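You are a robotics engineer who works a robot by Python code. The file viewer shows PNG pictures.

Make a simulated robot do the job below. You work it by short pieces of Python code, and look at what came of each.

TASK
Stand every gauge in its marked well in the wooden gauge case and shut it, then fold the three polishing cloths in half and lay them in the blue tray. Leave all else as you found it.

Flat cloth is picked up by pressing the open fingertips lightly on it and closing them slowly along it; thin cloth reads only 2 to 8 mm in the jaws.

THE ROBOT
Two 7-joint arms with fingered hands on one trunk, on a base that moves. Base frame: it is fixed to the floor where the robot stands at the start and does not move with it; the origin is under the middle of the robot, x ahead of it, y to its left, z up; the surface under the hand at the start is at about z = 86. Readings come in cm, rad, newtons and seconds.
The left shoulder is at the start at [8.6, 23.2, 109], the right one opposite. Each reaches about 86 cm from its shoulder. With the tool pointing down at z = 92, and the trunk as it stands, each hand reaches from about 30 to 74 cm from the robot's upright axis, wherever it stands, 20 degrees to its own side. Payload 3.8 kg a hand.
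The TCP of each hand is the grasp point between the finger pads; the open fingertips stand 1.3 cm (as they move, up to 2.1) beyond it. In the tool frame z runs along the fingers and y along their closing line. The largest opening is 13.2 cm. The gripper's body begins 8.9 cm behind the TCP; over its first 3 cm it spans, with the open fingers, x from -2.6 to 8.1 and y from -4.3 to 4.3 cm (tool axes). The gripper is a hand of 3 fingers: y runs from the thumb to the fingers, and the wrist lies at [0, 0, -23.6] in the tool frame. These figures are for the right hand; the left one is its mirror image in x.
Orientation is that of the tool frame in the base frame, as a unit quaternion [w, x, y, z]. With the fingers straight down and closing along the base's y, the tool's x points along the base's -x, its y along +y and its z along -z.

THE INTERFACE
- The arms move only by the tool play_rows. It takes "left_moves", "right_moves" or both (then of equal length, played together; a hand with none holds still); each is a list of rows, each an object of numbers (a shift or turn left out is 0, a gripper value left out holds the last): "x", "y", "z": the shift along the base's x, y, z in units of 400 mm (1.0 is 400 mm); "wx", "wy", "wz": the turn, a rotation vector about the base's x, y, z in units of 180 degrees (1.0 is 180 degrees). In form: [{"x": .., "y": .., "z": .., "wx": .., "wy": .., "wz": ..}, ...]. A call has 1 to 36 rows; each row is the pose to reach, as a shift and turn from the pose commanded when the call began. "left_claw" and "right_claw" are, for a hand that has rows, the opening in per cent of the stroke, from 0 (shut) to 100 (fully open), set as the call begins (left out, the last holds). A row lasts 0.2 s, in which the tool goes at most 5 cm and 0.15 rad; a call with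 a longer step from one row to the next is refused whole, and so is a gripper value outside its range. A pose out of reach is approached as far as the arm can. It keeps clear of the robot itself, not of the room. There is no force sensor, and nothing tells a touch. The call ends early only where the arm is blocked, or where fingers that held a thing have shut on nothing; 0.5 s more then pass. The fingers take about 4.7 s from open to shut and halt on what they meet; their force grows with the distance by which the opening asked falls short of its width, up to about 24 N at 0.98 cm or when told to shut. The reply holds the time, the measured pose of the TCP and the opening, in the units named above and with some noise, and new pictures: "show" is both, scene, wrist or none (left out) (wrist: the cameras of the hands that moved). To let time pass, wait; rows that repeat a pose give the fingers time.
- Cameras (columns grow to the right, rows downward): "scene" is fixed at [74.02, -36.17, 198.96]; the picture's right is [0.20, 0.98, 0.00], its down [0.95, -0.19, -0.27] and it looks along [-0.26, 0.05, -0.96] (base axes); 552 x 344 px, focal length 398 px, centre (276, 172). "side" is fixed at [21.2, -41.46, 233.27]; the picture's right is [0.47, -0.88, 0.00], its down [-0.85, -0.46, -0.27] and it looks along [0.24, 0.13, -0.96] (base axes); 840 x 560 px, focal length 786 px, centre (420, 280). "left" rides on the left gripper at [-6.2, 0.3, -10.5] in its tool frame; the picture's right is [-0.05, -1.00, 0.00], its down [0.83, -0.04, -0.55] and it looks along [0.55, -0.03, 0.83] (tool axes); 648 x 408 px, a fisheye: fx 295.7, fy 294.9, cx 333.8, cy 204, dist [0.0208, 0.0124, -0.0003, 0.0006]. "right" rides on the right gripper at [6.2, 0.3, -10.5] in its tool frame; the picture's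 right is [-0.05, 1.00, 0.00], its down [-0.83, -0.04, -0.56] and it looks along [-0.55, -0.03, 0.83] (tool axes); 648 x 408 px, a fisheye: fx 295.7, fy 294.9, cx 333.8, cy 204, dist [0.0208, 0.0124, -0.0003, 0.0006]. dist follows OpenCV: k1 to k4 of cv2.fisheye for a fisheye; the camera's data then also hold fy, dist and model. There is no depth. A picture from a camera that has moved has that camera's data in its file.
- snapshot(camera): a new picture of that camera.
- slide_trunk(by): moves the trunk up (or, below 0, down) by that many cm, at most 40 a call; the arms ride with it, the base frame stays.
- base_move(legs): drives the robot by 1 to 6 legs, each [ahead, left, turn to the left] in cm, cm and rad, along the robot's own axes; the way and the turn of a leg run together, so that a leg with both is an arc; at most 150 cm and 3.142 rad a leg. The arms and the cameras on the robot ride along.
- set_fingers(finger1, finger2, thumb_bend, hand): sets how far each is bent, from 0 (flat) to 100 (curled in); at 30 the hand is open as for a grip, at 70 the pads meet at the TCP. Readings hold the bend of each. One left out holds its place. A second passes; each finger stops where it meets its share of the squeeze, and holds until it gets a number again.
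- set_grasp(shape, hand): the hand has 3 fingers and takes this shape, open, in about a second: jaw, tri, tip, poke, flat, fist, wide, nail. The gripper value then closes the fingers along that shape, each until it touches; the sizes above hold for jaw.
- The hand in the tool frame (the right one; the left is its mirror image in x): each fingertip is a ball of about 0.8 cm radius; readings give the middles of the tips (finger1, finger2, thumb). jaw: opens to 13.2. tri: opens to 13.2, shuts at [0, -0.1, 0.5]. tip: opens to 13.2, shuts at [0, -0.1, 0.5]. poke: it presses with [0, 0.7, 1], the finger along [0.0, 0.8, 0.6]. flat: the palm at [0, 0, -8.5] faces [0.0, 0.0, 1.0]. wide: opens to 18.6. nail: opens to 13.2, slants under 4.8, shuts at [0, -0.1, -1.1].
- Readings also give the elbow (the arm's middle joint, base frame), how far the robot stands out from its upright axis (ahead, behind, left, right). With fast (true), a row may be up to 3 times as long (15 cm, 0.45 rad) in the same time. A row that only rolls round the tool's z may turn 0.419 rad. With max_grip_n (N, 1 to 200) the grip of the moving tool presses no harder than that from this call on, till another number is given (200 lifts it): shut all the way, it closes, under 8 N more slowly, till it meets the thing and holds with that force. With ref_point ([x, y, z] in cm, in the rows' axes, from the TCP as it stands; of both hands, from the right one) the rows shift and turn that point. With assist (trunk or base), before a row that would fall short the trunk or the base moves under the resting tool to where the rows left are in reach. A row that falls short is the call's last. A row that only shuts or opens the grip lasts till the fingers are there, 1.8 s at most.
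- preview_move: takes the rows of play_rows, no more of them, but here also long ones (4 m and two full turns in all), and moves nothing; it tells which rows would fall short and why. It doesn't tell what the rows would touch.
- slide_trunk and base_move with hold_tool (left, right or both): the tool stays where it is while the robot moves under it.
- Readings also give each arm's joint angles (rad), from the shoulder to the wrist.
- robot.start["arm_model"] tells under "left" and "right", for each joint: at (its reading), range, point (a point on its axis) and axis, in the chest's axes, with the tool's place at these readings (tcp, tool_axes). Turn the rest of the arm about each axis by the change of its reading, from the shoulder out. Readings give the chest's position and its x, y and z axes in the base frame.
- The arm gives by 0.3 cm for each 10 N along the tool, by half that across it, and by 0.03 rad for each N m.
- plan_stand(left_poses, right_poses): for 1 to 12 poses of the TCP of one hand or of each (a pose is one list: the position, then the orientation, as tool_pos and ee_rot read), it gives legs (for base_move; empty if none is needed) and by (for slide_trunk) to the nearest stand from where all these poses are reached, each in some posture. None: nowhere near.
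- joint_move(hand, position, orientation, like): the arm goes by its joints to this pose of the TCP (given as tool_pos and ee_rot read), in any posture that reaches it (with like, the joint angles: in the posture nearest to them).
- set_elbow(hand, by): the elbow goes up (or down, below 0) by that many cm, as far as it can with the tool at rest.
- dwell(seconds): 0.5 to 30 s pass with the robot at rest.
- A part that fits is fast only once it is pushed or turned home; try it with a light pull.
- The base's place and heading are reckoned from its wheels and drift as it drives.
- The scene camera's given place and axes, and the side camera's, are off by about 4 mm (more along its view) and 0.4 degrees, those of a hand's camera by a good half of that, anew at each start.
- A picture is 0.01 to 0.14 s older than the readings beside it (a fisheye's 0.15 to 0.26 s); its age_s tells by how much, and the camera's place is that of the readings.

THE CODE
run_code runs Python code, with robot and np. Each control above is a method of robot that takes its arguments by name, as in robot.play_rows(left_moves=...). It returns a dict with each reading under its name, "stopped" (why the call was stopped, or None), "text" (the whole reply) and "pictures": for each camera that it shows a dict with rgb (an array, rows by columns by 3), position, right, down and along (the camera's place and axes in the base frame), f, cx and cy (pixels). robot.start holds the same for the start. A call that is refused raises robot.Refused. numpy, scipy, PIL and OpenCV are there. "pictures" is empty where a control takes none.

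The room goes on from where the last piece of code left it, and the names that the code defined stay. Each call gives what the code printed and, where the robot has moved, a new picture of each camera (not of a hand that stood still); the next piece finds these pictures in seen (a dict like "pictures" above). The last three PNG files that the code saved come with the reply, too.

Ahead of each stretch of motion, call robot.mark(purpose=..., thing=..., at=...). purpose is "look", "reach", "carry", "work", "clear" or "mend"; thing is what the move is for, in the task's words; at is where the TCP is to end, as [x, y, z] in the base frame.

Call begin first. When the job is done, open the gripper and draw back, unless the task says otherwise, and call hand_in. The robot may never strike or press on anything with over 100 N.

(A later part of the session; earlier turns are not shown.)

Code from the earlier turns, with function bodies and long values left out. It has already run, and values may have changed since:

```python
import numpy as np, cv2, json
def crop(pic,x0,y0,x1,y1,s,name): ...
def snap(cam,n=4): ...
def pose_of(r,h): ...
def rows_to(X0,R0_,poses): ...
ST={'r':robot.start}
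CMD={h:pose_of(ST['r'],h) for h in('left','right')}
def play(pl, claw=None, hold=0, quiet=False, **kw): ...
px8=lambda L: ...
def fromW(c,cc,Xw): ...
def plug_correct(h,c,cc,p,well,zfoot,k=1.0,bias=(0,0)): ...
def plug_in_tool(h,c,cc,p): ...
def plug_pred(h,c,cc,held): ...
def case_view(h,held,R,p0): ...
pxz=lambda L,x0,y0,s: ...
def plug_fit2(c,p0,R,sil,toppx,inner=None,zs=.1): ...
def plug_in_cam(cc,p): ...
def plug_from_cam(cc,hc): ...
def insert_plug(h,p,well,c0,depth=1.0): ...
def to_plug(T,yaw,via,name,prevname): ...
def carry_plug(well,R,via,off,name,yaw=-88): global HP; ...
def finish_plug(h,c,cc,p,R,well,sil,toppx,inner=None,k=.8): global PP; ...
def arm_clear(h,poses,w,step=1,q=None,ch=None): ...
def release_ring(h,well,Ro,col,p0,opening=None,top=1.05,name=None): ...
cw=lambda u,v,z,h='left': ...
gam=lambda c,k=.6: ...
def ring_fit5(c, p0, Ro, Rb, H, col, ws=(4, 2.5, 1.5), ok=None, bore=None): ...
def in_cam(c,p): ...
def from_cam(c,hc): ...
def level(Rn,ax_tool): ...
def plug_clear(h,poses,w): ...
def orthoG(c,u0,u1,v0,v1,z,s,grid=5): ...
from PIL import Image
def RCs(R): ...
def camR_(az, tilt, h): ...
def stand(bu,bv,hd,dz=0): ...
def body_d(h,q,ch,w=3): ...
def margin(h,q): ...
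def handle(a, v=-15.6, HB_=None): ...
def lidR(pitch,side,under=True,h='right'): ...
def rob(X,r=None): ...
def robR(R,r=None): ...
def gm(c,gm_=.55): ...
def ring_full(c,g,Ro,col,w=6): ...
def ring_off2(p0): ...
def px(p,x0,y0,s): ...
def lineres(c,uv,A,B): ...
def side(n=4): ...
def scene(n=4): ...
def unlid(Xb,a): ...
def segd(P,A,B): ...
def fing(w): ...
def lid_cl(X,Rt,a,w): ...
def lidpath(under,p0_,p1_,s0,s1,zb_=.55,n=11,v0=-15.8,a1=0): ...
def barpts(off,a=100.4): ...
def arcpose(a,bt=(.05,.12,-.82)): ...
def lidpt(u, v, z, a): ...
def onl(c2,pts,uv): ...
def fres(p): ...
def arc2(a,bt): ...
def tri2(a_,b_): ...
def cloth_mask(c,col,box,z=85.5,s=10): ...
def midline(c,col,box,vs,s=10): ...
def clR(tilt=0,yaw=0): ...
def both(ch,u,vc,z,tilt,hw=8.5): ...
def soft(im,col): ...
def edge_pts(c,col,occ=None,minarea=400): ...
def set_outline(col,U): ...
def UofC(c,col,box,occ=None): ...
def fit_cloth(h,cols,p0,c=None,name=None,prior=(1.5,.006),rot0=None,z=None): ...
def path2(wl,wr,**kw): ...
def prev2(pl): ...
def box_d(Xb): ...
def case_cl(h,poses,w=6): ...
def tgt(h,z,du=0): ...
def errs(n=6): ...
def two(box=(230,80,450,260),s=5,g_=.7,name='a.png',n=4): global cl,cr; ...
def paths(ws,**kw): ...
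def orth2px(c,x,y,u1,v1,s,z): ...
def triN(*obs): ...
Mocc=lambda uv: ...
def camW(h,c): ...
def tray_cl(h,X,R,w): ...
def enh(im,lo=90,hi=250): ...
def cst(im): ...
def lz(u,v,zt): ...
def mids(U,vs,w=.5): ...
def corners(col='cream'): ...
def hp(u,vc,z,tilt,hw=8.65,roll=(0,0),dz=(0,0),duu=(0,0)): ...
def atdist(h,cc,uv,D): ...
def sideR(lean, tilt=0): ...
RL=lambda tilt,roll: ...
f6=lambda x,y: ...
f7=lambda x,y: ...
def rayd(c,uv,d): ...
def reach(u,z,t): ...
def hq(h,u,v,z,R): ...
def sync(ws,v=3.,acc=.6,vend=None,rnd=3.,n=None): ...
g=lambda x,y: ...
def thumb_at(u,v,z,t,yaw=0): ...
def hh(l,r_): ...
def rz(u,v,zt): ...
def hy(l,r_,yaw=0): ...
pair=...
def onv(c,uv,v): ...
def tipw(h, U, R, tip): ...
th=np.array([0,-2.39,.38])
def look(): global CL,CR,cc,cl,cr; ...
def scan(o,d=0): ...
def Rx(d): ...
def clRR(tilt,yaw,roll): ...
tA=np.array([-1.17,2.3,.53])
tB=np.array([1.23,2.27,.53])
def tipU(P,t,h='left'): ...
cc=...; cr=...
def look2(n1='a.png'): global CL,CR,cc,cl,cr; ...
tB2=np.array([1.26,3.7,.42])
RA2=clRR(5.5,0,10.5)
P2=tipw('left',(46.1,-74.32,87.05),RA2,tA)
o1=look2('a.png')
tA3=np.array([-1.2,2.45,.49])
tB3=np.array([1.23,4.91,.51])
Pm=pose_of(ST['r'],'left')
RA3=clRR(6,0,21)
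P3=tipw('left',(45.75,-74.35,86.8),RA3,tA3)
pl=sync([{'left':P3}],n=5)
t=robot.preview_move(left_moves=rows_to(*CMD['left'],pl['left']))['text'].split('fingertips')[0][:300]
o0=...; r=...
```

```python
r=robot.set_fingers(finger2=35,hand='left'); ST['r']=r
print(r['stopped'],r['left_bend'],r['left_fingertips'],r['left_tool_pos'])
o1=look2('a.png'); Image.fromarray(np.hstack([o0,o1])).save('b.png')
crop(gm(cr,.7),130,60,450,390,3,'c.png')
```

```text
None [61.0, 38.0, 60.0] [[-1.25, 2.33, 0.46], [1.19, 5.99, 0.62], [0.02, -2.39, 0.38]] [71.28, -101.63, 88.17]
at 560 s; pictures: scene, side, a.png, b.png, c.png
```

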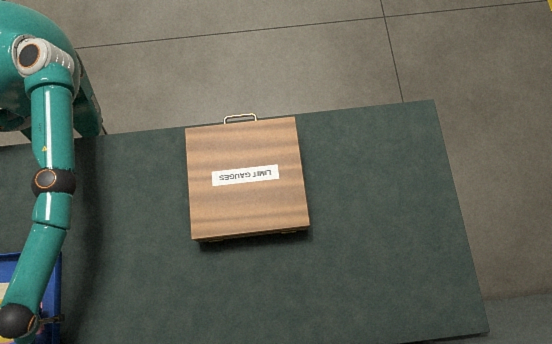

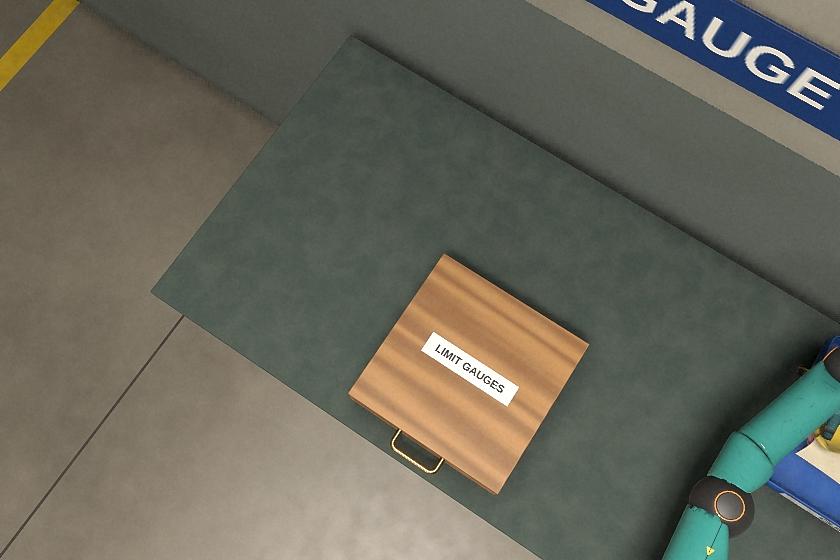

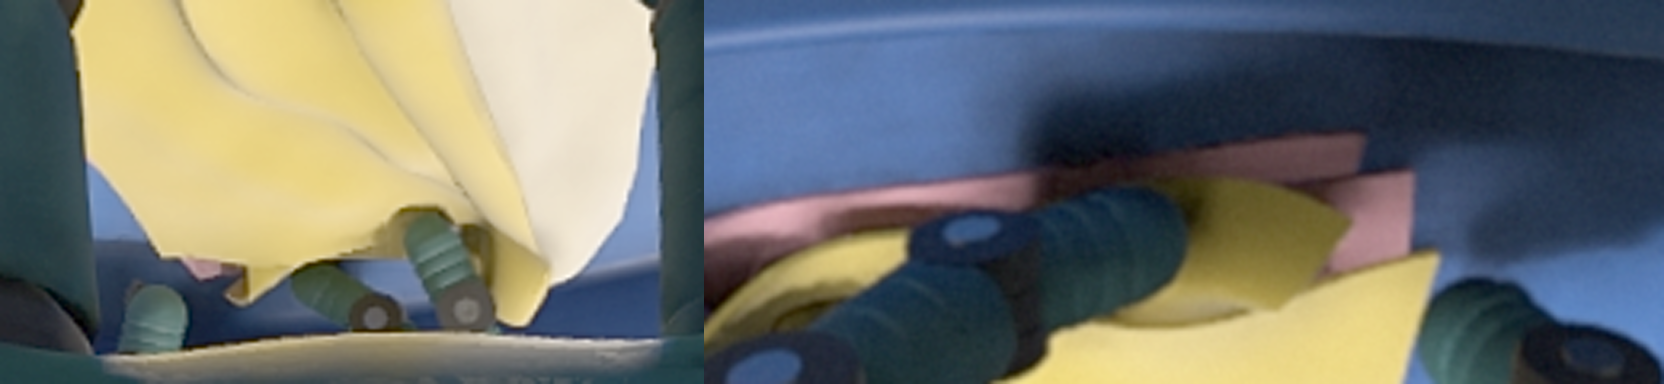

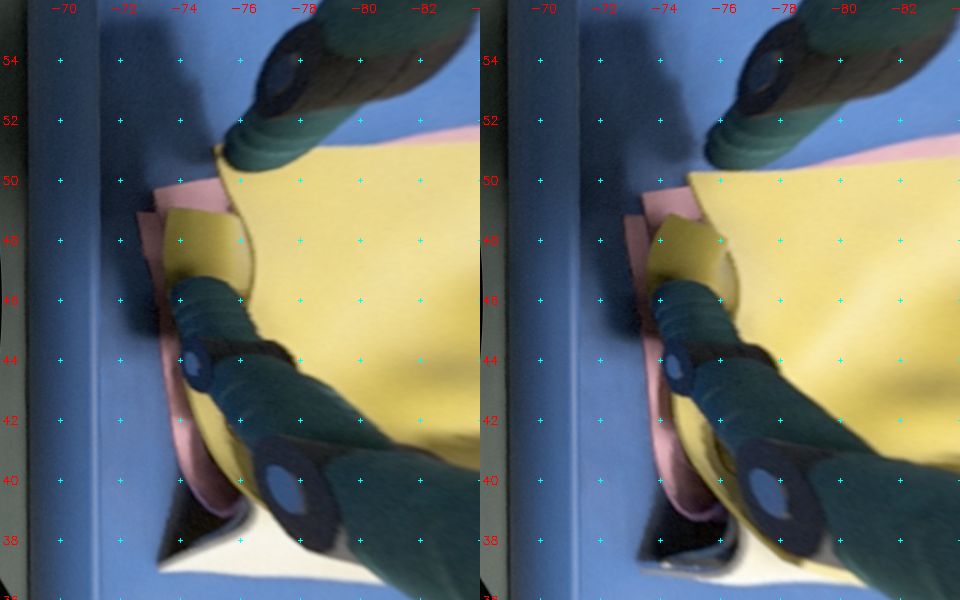

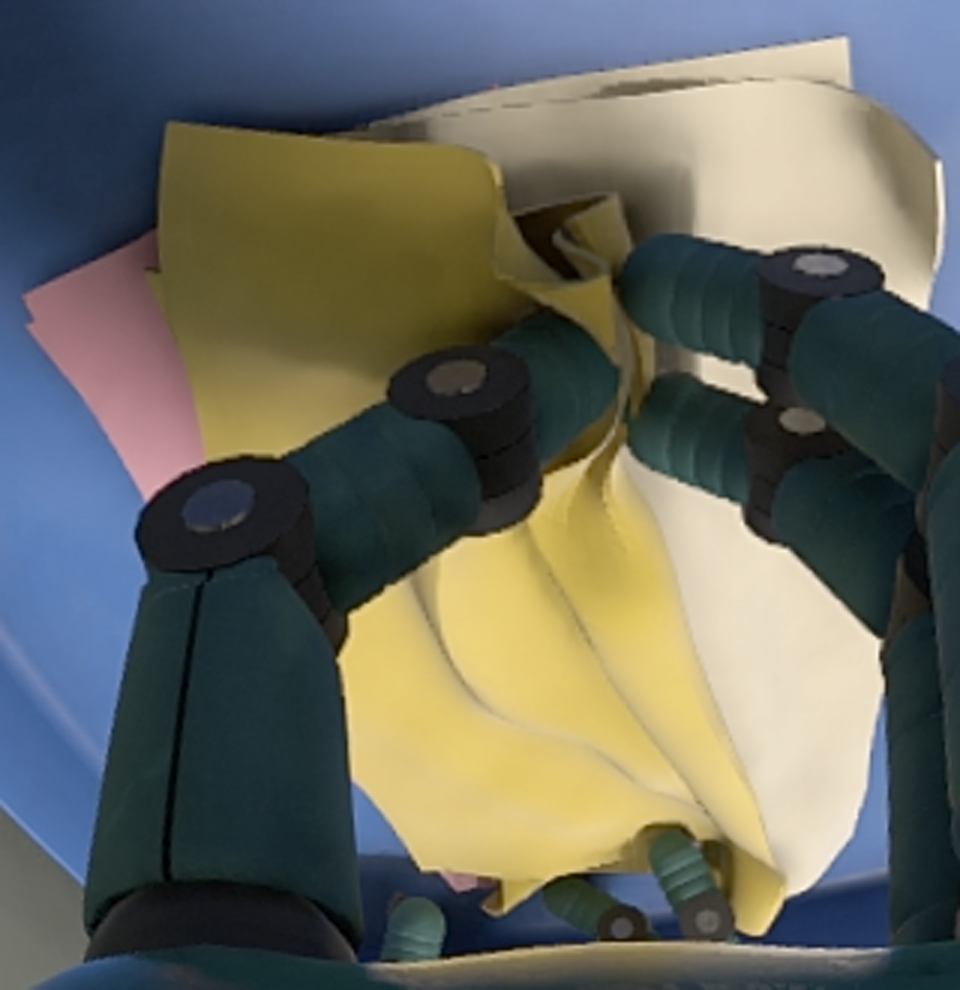

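```python
wa={'left':tipw('left',(45.6,-74.3,89.3),RA3,tA3)}
wb={'left':hq('left',44.5,-76.0,95.5,clRR(6,0,8))}
pl=sync([wa,wb],v=2.,acc=.4,rnd=1.5)
robot.mark(purpose='clear',thing='yellow polishing cloth',at=[float(x) for x in wb['left'][0]])
r=play(pl,claw=6.5)
look()
```

```text
t=562.0 stop=None base=[-1.44, -107.04, -0.07] chest=[2.39, -107.2, 107.38]
 left pos [67.65, -102.18, 95.6] w 6.45 q [2.14, 0.69, -1.3, 0.81, -1.42, 1.55, 0.6] elb [40.5, -82.4, 114.01]
  err [-0.16  0.07  0.  ] [-0.95 -0.22  0.23] tips [[-1.26, 4.15, 0.48], [1.21, 3.96, 0.45], [0.01, -4.13, 0.41]]
at 563 s; pictures: scene, left, side, a.png, b.png, c.png
```

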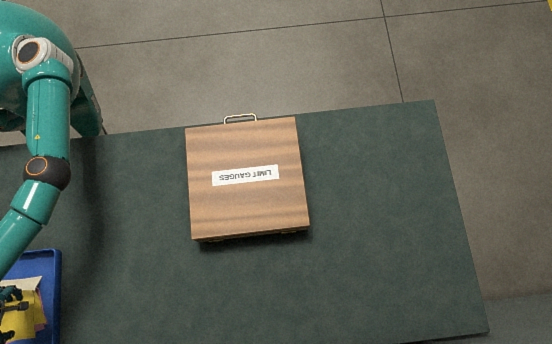

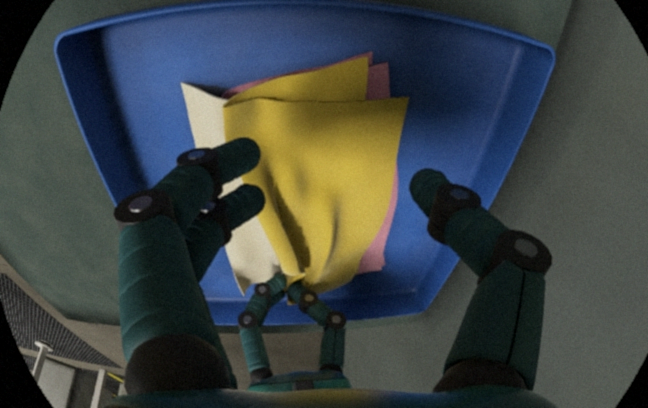

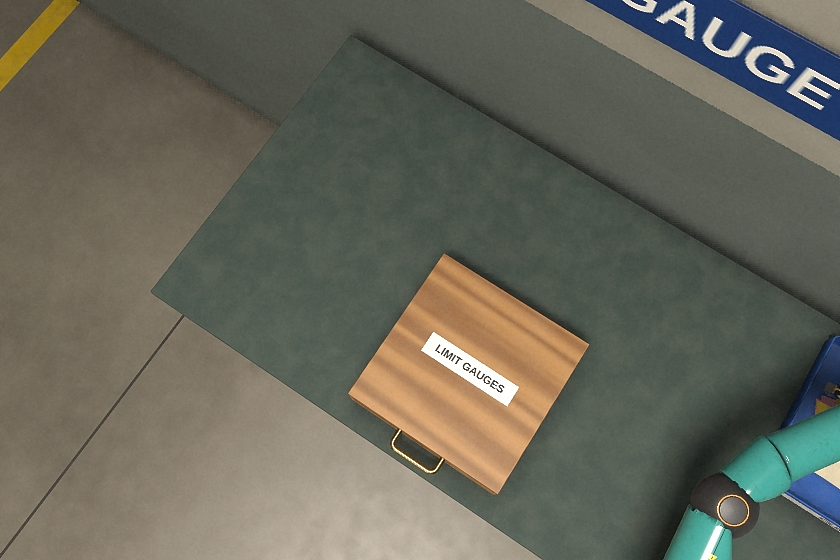

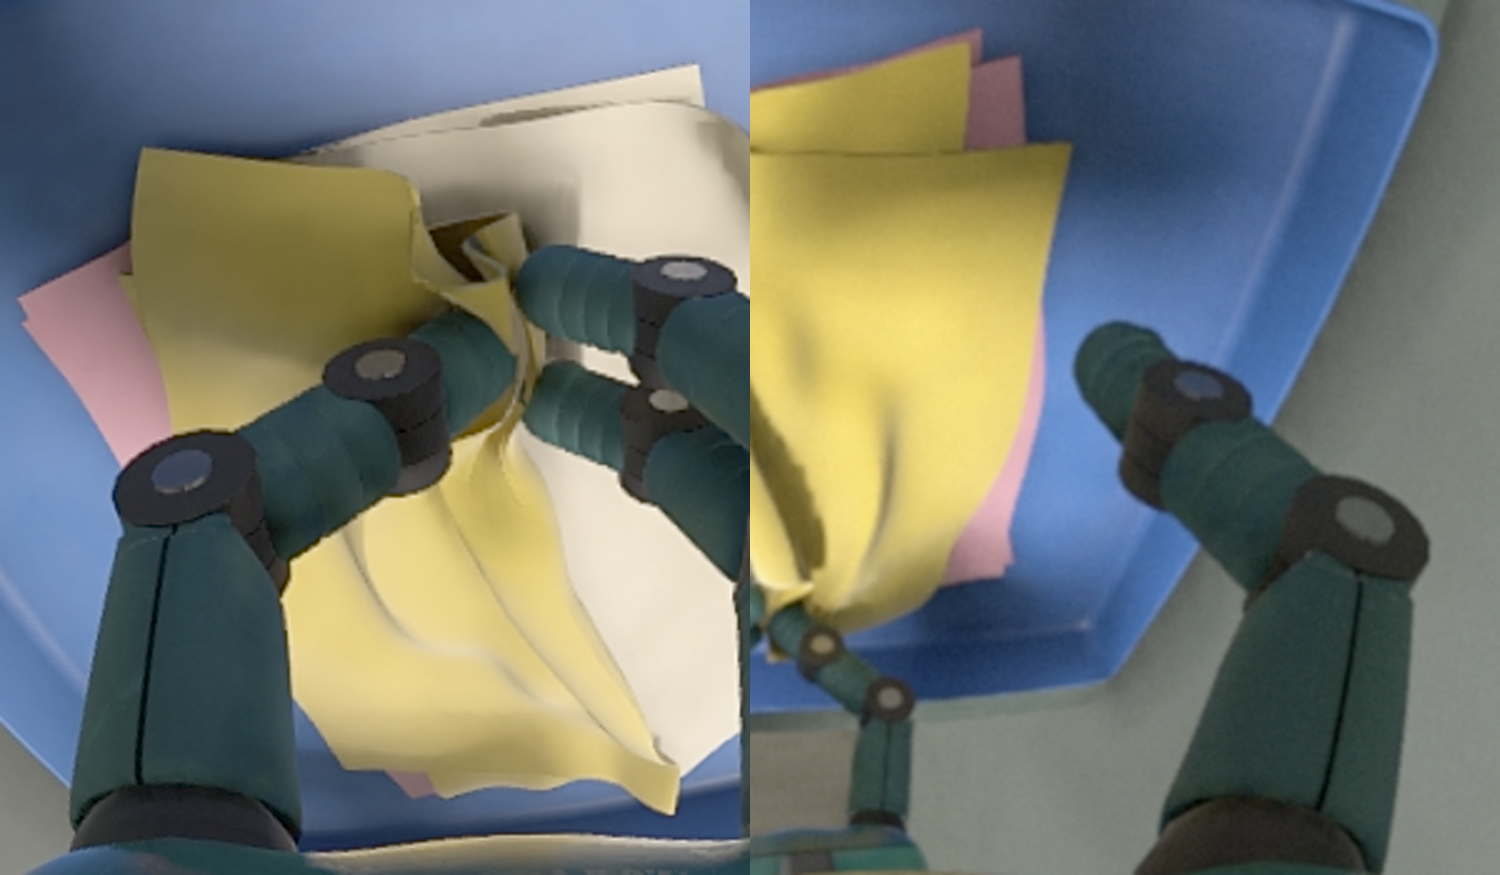

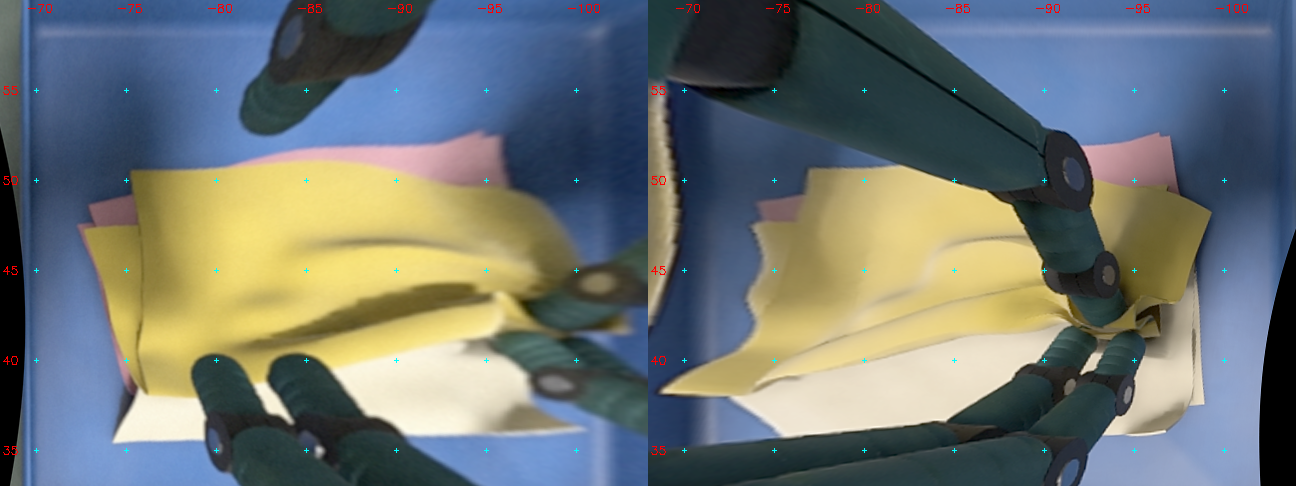

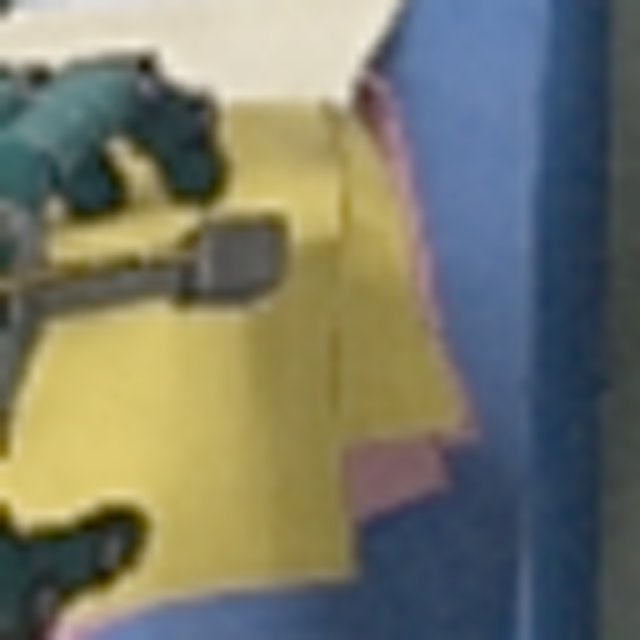

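```python
cr=snap('right',8); cl=snap('left',8); CL=camW('left',cl); CR=camW('right',cr)
crop(gm(cr,.8),250,320,420,375,9,'a.png'); crop(gm(cl,.7),170,40,430,150,6,'b.png')
print('Ltop',triN((CL,(408.5,97)),(CR,(267.2,347.2))))
print('Lbot',triN((CL,(368,57)),(CR,(307.5,358.5))))
print('pinkL',triN((CL,(388,63)),(CR,(296,359))))
print('looptop',triN((CL,(236,100)),(CR,(397,365))))
```

```text
Ltop (array([ 51. , -75.6,  85.7]), array([ 1.3,  0.4,  1.8, -0.8]))
Lbot (array([ 47.5, -72.9,  86. ]), array([ 1. ,  0.2,  1.6, -0.5]))
pinkL (array([ 48.8, -73.1,  86.1]), array([ 0.2,  0. ,  0.3, -0.1]))
looptop (array([ 39.4, -74.8,  89. ]), array([-2.5,  0.2, -4. , -0.1]))
at 567 s; pictures: a.png, b.png
```

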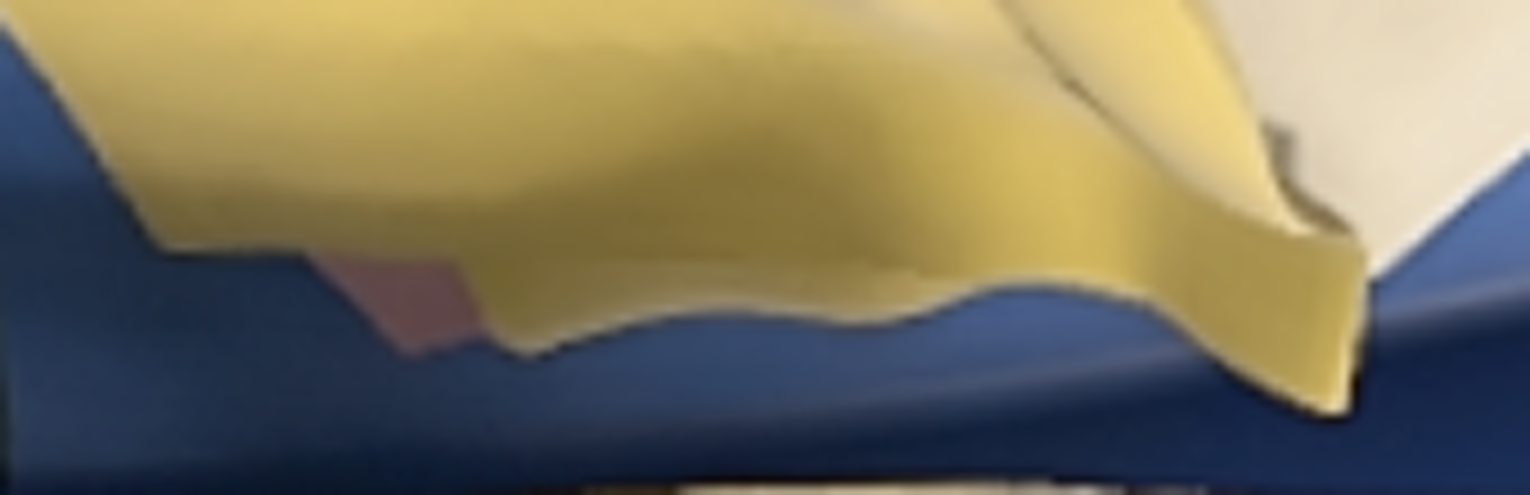

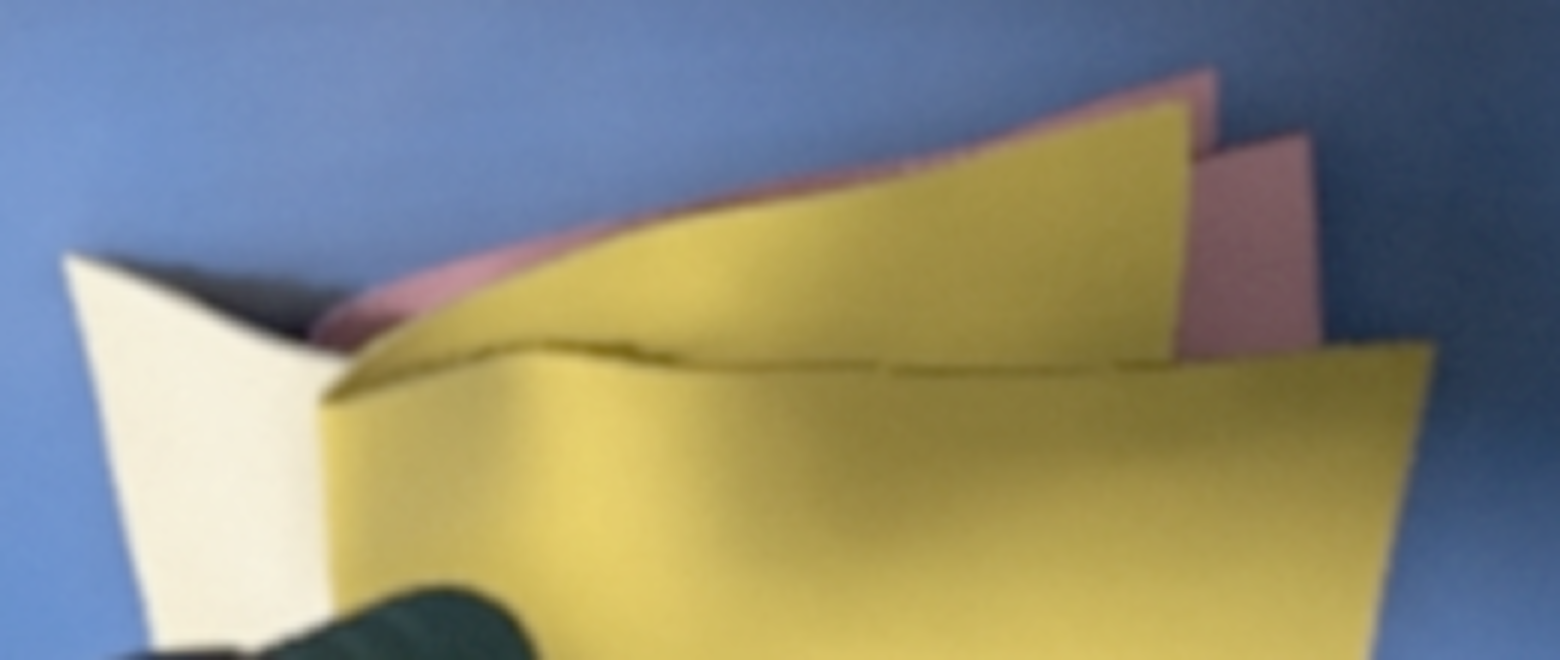

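```python
rA=np.array([1.18,2.3,.53]); rB=np.array([-1.2,2.3,.53]); rth=np.array([0,-2.39,.38])
RL=clRR(20,0,25); RR_=clRR(24,0,0)
PLh=tipw('left',(50.45,-76.15,88.0),RL,tA); PL=tipw('left',(50.45,-76.15,86.5),RL,tA)
PRh=tipw('right',(51.2,-95.2,88.8),RR_,rA); PR=tipw('right',(51.2,-95.2,86.75),RR_,rA)
print([tipU(PL,t) for t in (tA,tB,th,(0,0,-23.6),(-6.2,.3,-10.5))]); print([tipU(PR,t,'right') for t in (rA,rB,rth,(0,0,-23.6))])
R0=CMD['right']
r1=[(R0[0]+np.array([0,0,dz]),R0[1]) for dz in (0.,0.03,.1,.25,.5)]
Lm={'left':tipw('left',(48.5,-75.8,91.5),clRR(16,0,20),tA)}
plL=sync([Lm,{'left':PLh}],v=1.5,acc=.4,vend=.3)['left']
sv=CMD['right']; CMD['right']=r1[-1]
plR=sync([{'right':hq('right',42.3,-94.8,93.3,clR(0,-5))},{'right':tipw('right',(48.5,-95.2,92.3),clRR(19,-1,0),rA)},{'right':PRh}],v=2.,acc=.45,vend=.3,rnd=2)['right']
CMD['right']=sv; plR=r1+plR
n=len(plR); plL=sync([Lm,{'left':PLh}],v=1.5,acc=.4,vend=.3,n=n)['left']; print(n)
print(np.array([np.r_[tipU(P,rA,'right'),tipU(P,rth,'right')] for P in plR]))
t=prev2({'left':plL+[PL],'right':plR+[PR]}); print(t)
```

```text
[array([ 50.45, -76.15,  86.5 ]), array([ 50.48, -78.32,  87.52]), array([ 54.81, -76.47,  88.58]), array([ 44.36, -67.3 , 108.26]), array([ 48.56, -66.92,  94.39])]
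[array([ 51.2 , -95.2 ,  86.75]), array([ 51.2 , -92.82,  86.75]), array([ 55.42, -94.02,  88.79]), array([ 43.49, -94.02, 109.73])]
19
[[ 39.45 -95.87  89.43  44.24 -95.19  89.25]
 [ 39.45 -95.87  89.46  44.24 -95.19  89.28]
 [ 39.45 -95.87  89.53  44.24 -95.19  89.35]
 [ 39.45 -95.87  89.68  44.24 -95.19  89.5 ]
 [ 39.45 -95.87  89.93  44.24 -95.19  89.75]
 [ 39.52 -95.85  90.38  44.31 -95.16  90.25]
 [ 39.65 -95.83  91.19  44.44 -95.11  91.16]
 [ 39.93 -95.78  92.25  44.7  -95.03  92.36]
 [ 40.94 -95.7   92.7   45.7  -94.89  93.04]
 [ 42.5  -95.6   92.61  47.22 -94.73  93.24]
 [ 44.08 -95.49  92.52  48.74 -94.56  93.43]
 [ 45.66 -95.39  92.44  50.25 -94.39  93.63]
 [ 47.23 -95.28  92.36  51.72 -94.23  93.81]
 [ 48.52 -95.21  92.01  52.93 -94.11  93.68]
 [ 49.43 -95.2   91.08  53.78 -94.07  92.88]
 [ 50.13 -95.2   90.19  54.43 -94.05  92.08]
 [ 50.65 -95.2   89.51  54.92 -94.04  91.48]
 [ 51.01 -95.2   89.04  55.25 -94.03  91.06]
 [ 51.2  -95.2   88.8   55.42 -94.02  90.84]]
every row is in reach
left
at 570 s; pictures: scene, side
```

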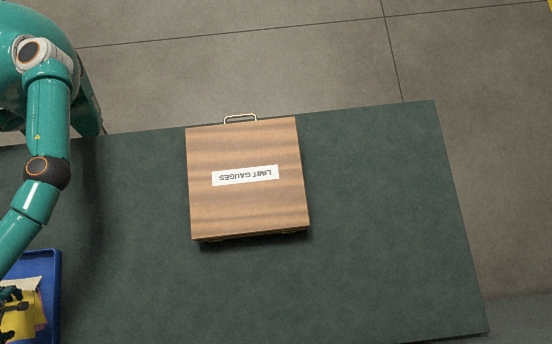

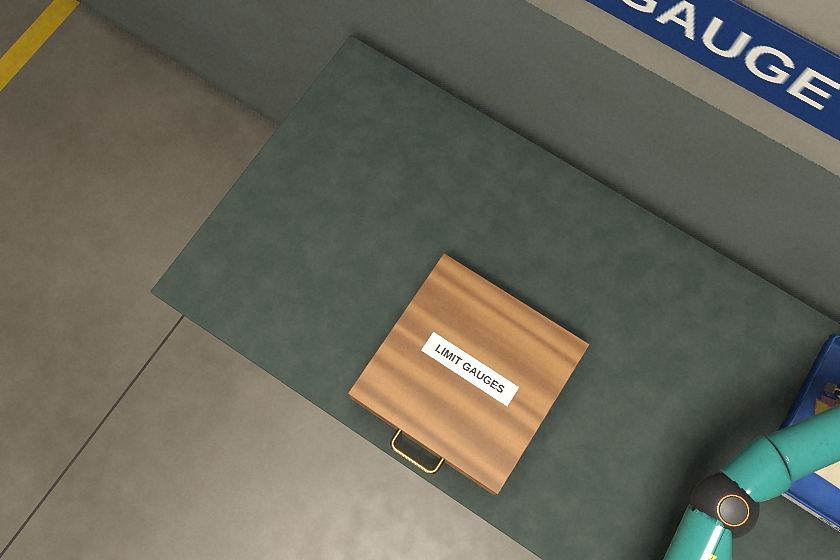

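```python
robot.mark(purpose='mend',thing='yellow polishing cloth',at=[float(x) for x in PL[0]])
r=play({'left':plL,'right':plR},claw=3.0)
def look3():
    global cr,cl,cc,CL,CR
    cr=snap('right'); cl=snap('left'); CL=camW('left',cl); CR=camW('right',cr)
    pair((250,60,600,390),(60,60,410,390),2.2,'a.png')
    Image.fromarray(np.hstack([orthoG(gm(CL,.7),33,58,-104,-68,86.,18),orthoG(gm(CR,.6),33,58,-104,-68,86.2,18)])).save('b.png')
look3()
```

```text
t=575.0 stop=None base=[-1.44, -107.03, -0.07] chest=[2.4, -107.19, 107.38]
 left pos [75.41, -103.5, 89.77] w 3.04 q [1.95, 0.68, -1.18, 0.7, -1.4, 1.13, 0.46] elb [40.91, -81.11, 108.2]
 right pos [74.01, -120.75, 90.27] w 3.06 q [2.16, 0.55, -1.62, 0.72, -1.51, 1.17, 0.68] elb [37.4, -132.8, 112.8]
  err [-0.24  0.08  0.01] [-0.54  0.03 -0.16] tips [[-1.23, 2.27, 0.51], [1.17, 2.26, 0.54], [-0.02, -2.39, 0.43]]
  err [-0.03  0.08  0.  ] [0.11 0.06 0.05] tips [[1.17, 2.35, 0.53], [-1.21, 2.32, 0.62], [-0.03, -2.41, 0.32]]
at 575 s; pictures: scene, right, left, side, a.png, b.png
```

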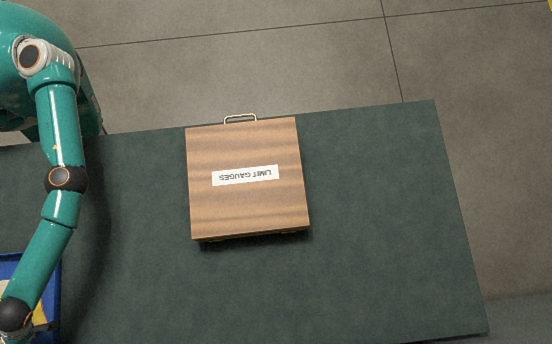

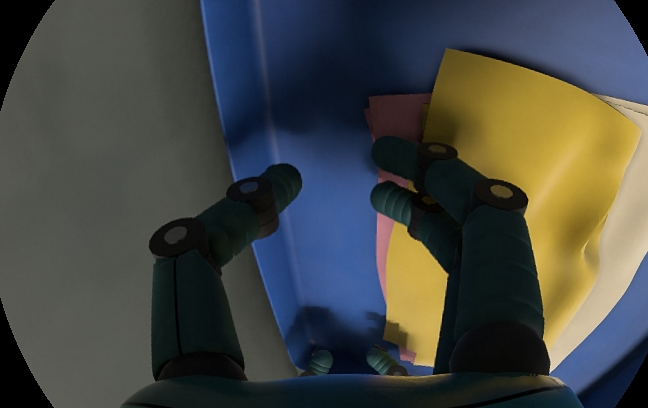

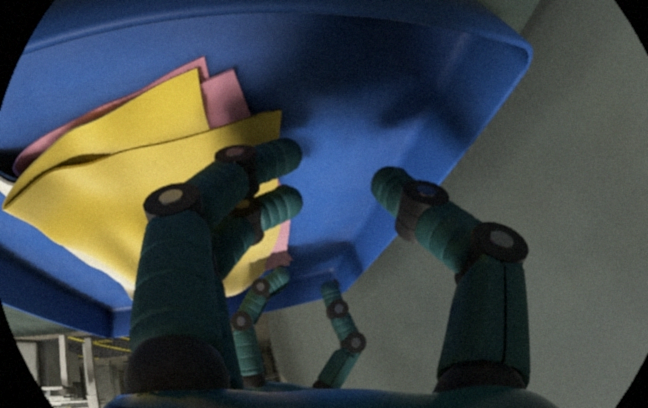

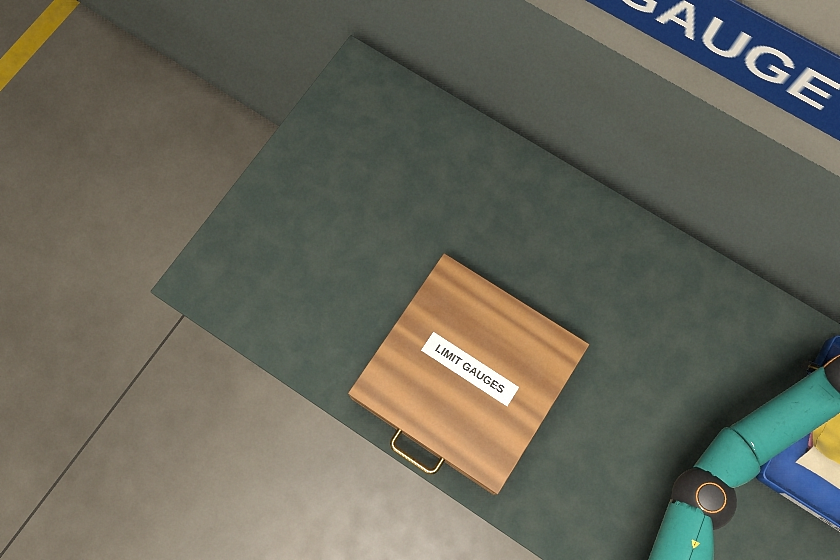

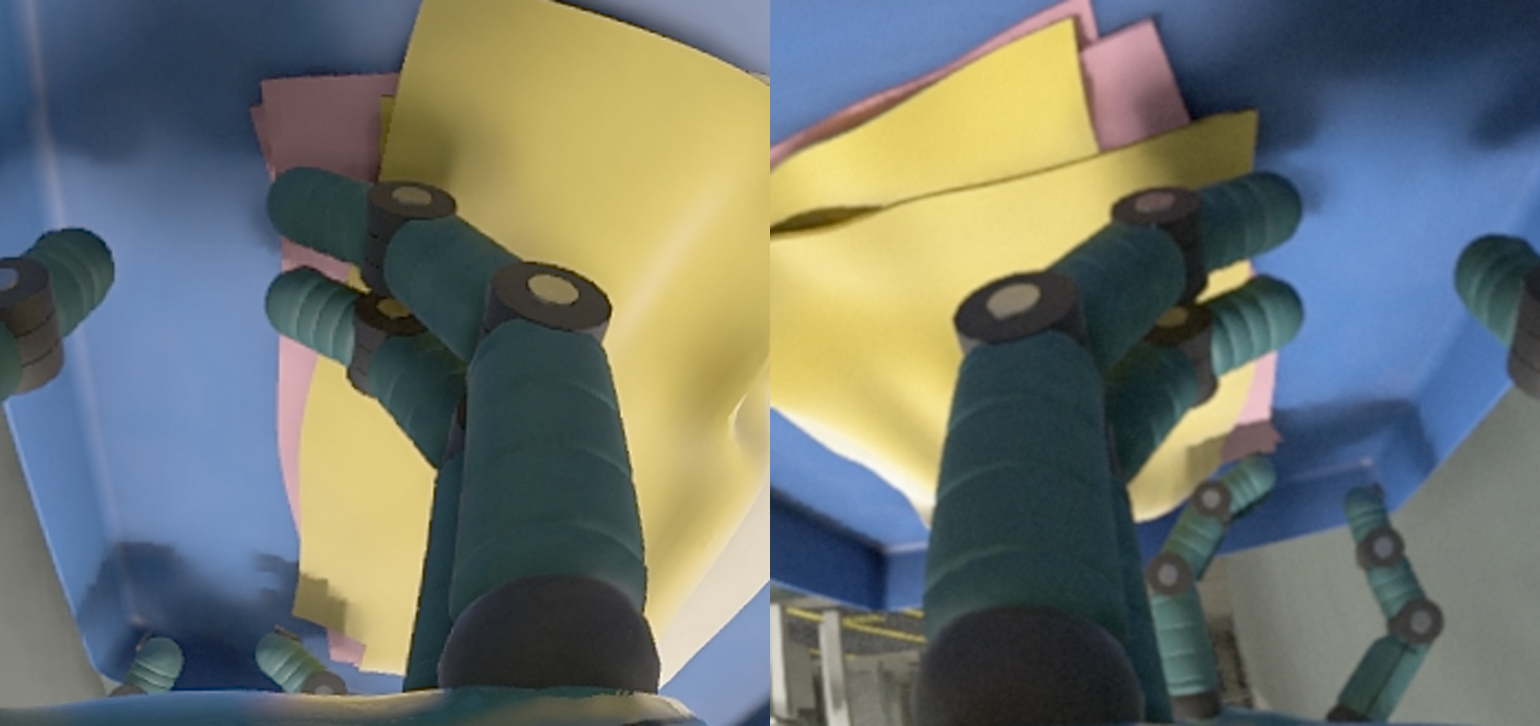

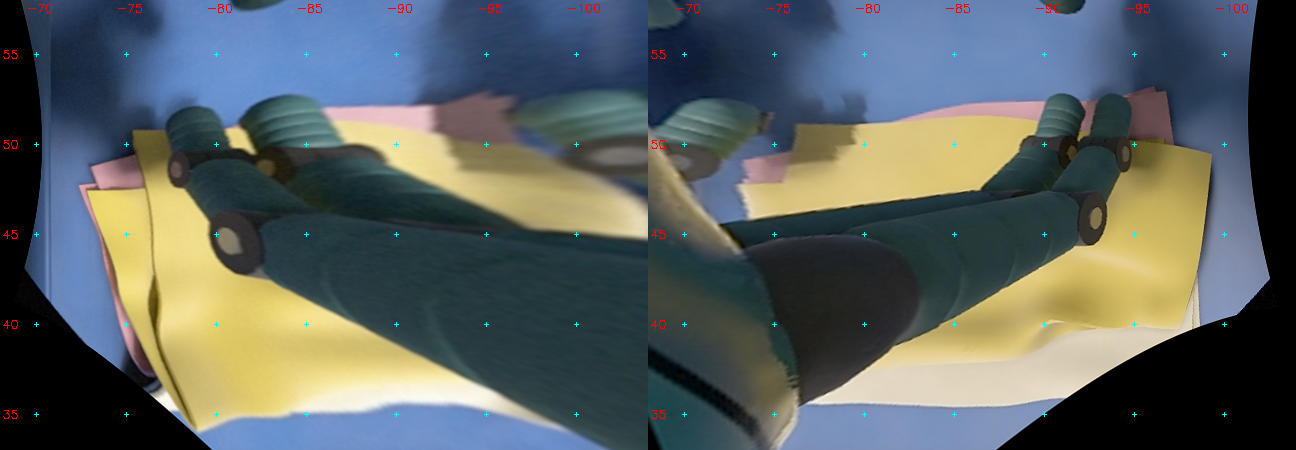

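```python
RL=clRR(21,0,25)
pl={'left':[tipw('left',(50.5,-76.05,z),RL,tA) for z in (87.6,87.1,86.75,86.55,86.45)],'right':[tipw('right',(u,-95.2,z),RR_,rA) for u,z in ((51.45,88.3),(51.65,87.65),(51.7,87.15),(51.7,86.85),(51.7,86.7))]}
r=play(pl)
print(tipU(pose_of(r,'left'),r['left_fingertips'][0]),tipU(pose_of(r,'right'),r['right_fingertips'][0],'right'))
look3()
```

```text
t=576.5 stop=None base=[-1.44, -107.04, -0.07] chest=[2.3, -107.2, 107.38]
 left pos [75.44, -103.41, 88.42] w 3.02 q [1.91, 0.69, -1.18, 0.74, -1.41, 1.08, 0.48] elb [40.93, -80.41, 107.3]
 right pos [74.49, -120.84, 88.57] w 3.07 q [2.13, 0.52, -1.62, 0.66, -1.51, 1.15, 0.65] elb [37.6, -132.1, 111.51]
  err [-0.25  0.06  0.18] [-1.13  0.12 -0.1 ] tips [[-1.17, 2.23, 0.51], [1.17, 2.26, 0.54], [-0.02, -2.39, 0.43]]
  err [-0.05  0.03  0.4 ] [ 0.1  -0.1   0.05] tips [[1.18, 2.09, 0.43], [-1.13, 2.11, 0.37], [-0.03, -2.41, 0.32]]
[ 50.31 -76.02  86.66] [ 51.8  -95.18  87.27]
at 576 s; pictures: scene, right, left, side, a.png, b.png
```

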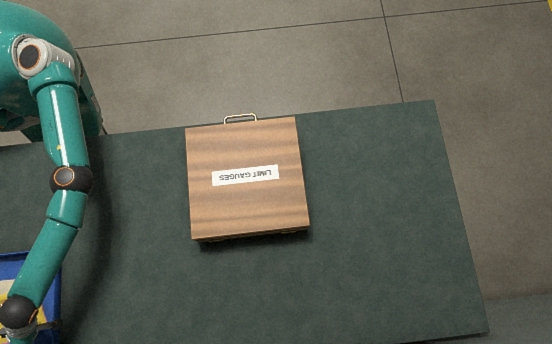

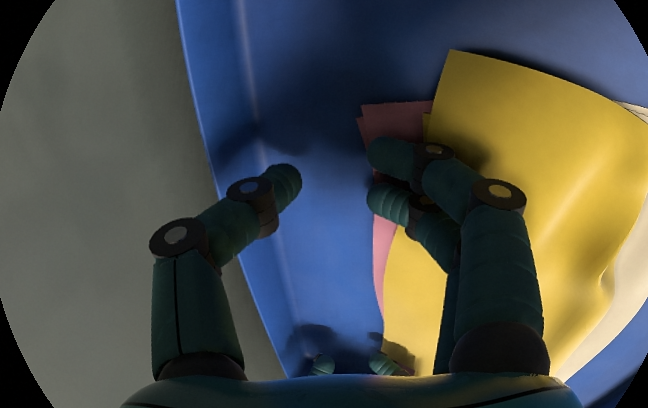

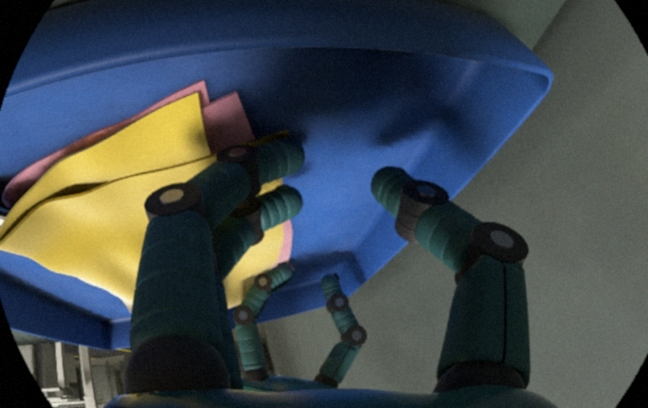

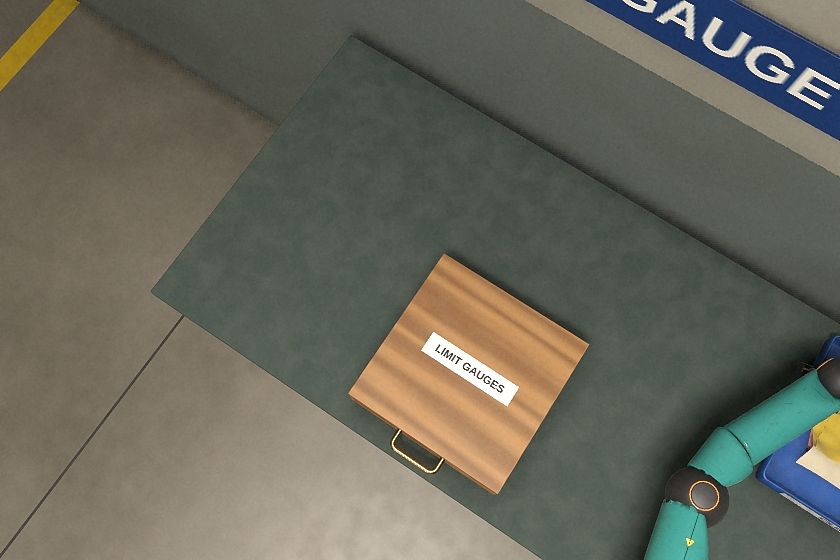

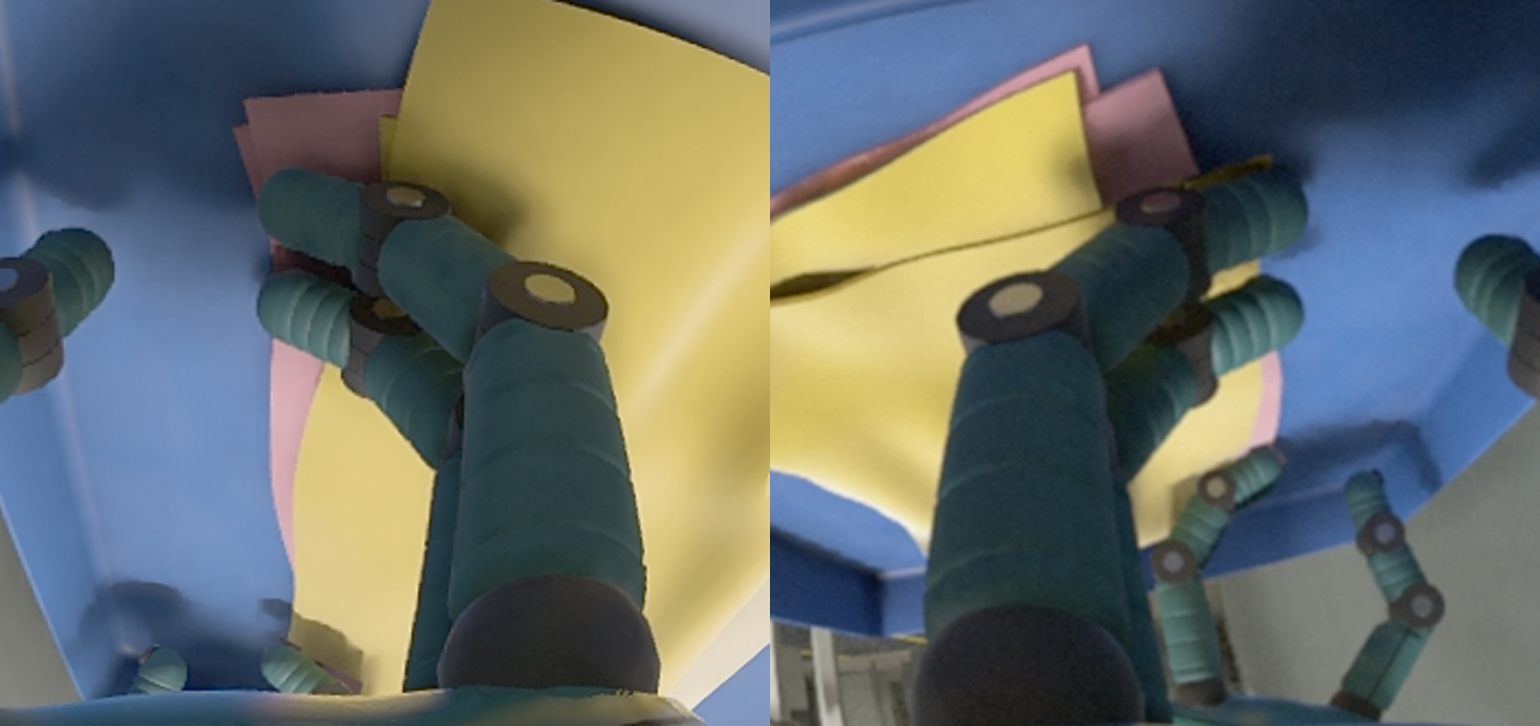

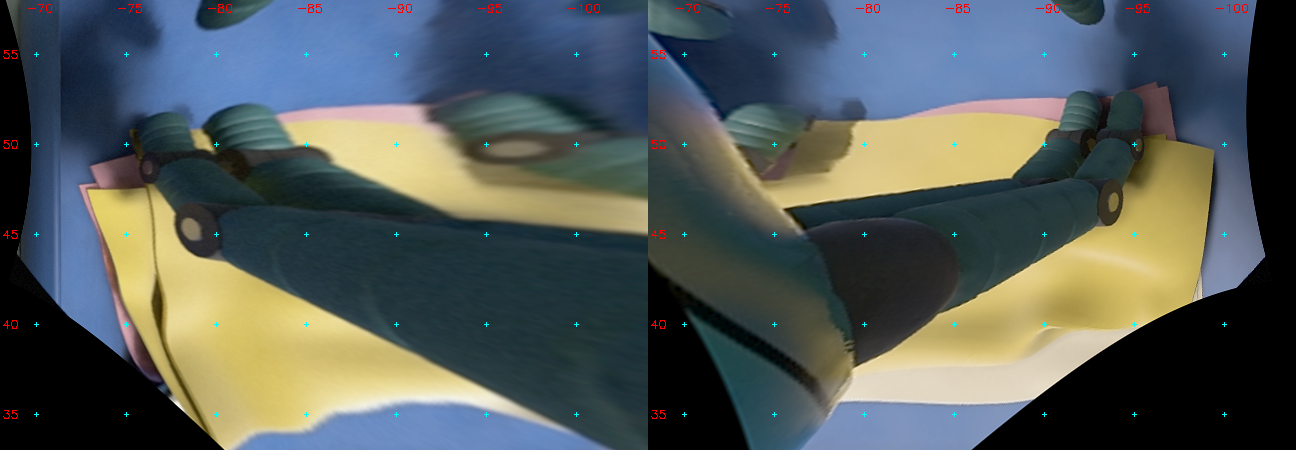

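```python
N=9; s=(1-np.cos(np.linspace(0,np.pi,N+1)[1:]))/2
pl={'left':[tipw('left',(50.5-.55*k,-76.05+2.8*k,86.53),RL,tA) for k in s],'right':[tipw('right',(51.7,-95.2,86.95),RR_,rA)]*N}
robot.mark(purpose='work',thing='yellow polishing cloth',at=[float(x) for x in pl['left'][-1][0]])
r=play(pl)
print(tipU(pose_of(r,'left'),r['left_fingertips'][0]),tipU(pose_of(r,'right'),r['right_fingertips'][0],'right'))
look3()
```

```text
t=578.8 stop=None base=[-1.44, -107.04, -0.07] chest=[2.33, -107.21, 107.37]
 left pos [75.13, -100.64, 88.52] w 3.06 q [1.88, 0.77, -1.17, 0.82, -1.4, 1.09, 0.47] elb [40.38, -77.68, 107.18]
 right pos [74.56, -120.83, 88.76] w 3.17 q [2.13, 0.52, -1.61, 0.66, -1.51, 1.15, 0.65] elb [37.6, -132.1, 111.6]
  err [-0.25 -0.01  0.2 ] [-1.13  0.12 -0.1 ] tips [[-1.25, 2.27, 0.49], [1.17, 2.26, 0.54], [-0.02, -2.39, 0.43]]
  err [0.02 0.04 0.34] [ 0.19 -0.2  -0.01] tips [[1.22, 2.22, 0.58], [-1.22, 2.45, 0.44], [-0.03, -2.41, 0.32]]
[ 49.72 -73.22  86.73] [ 51.81 -95.2   87.27]
at 579 s; pictures: scene, left, side, a.png, b.png
```

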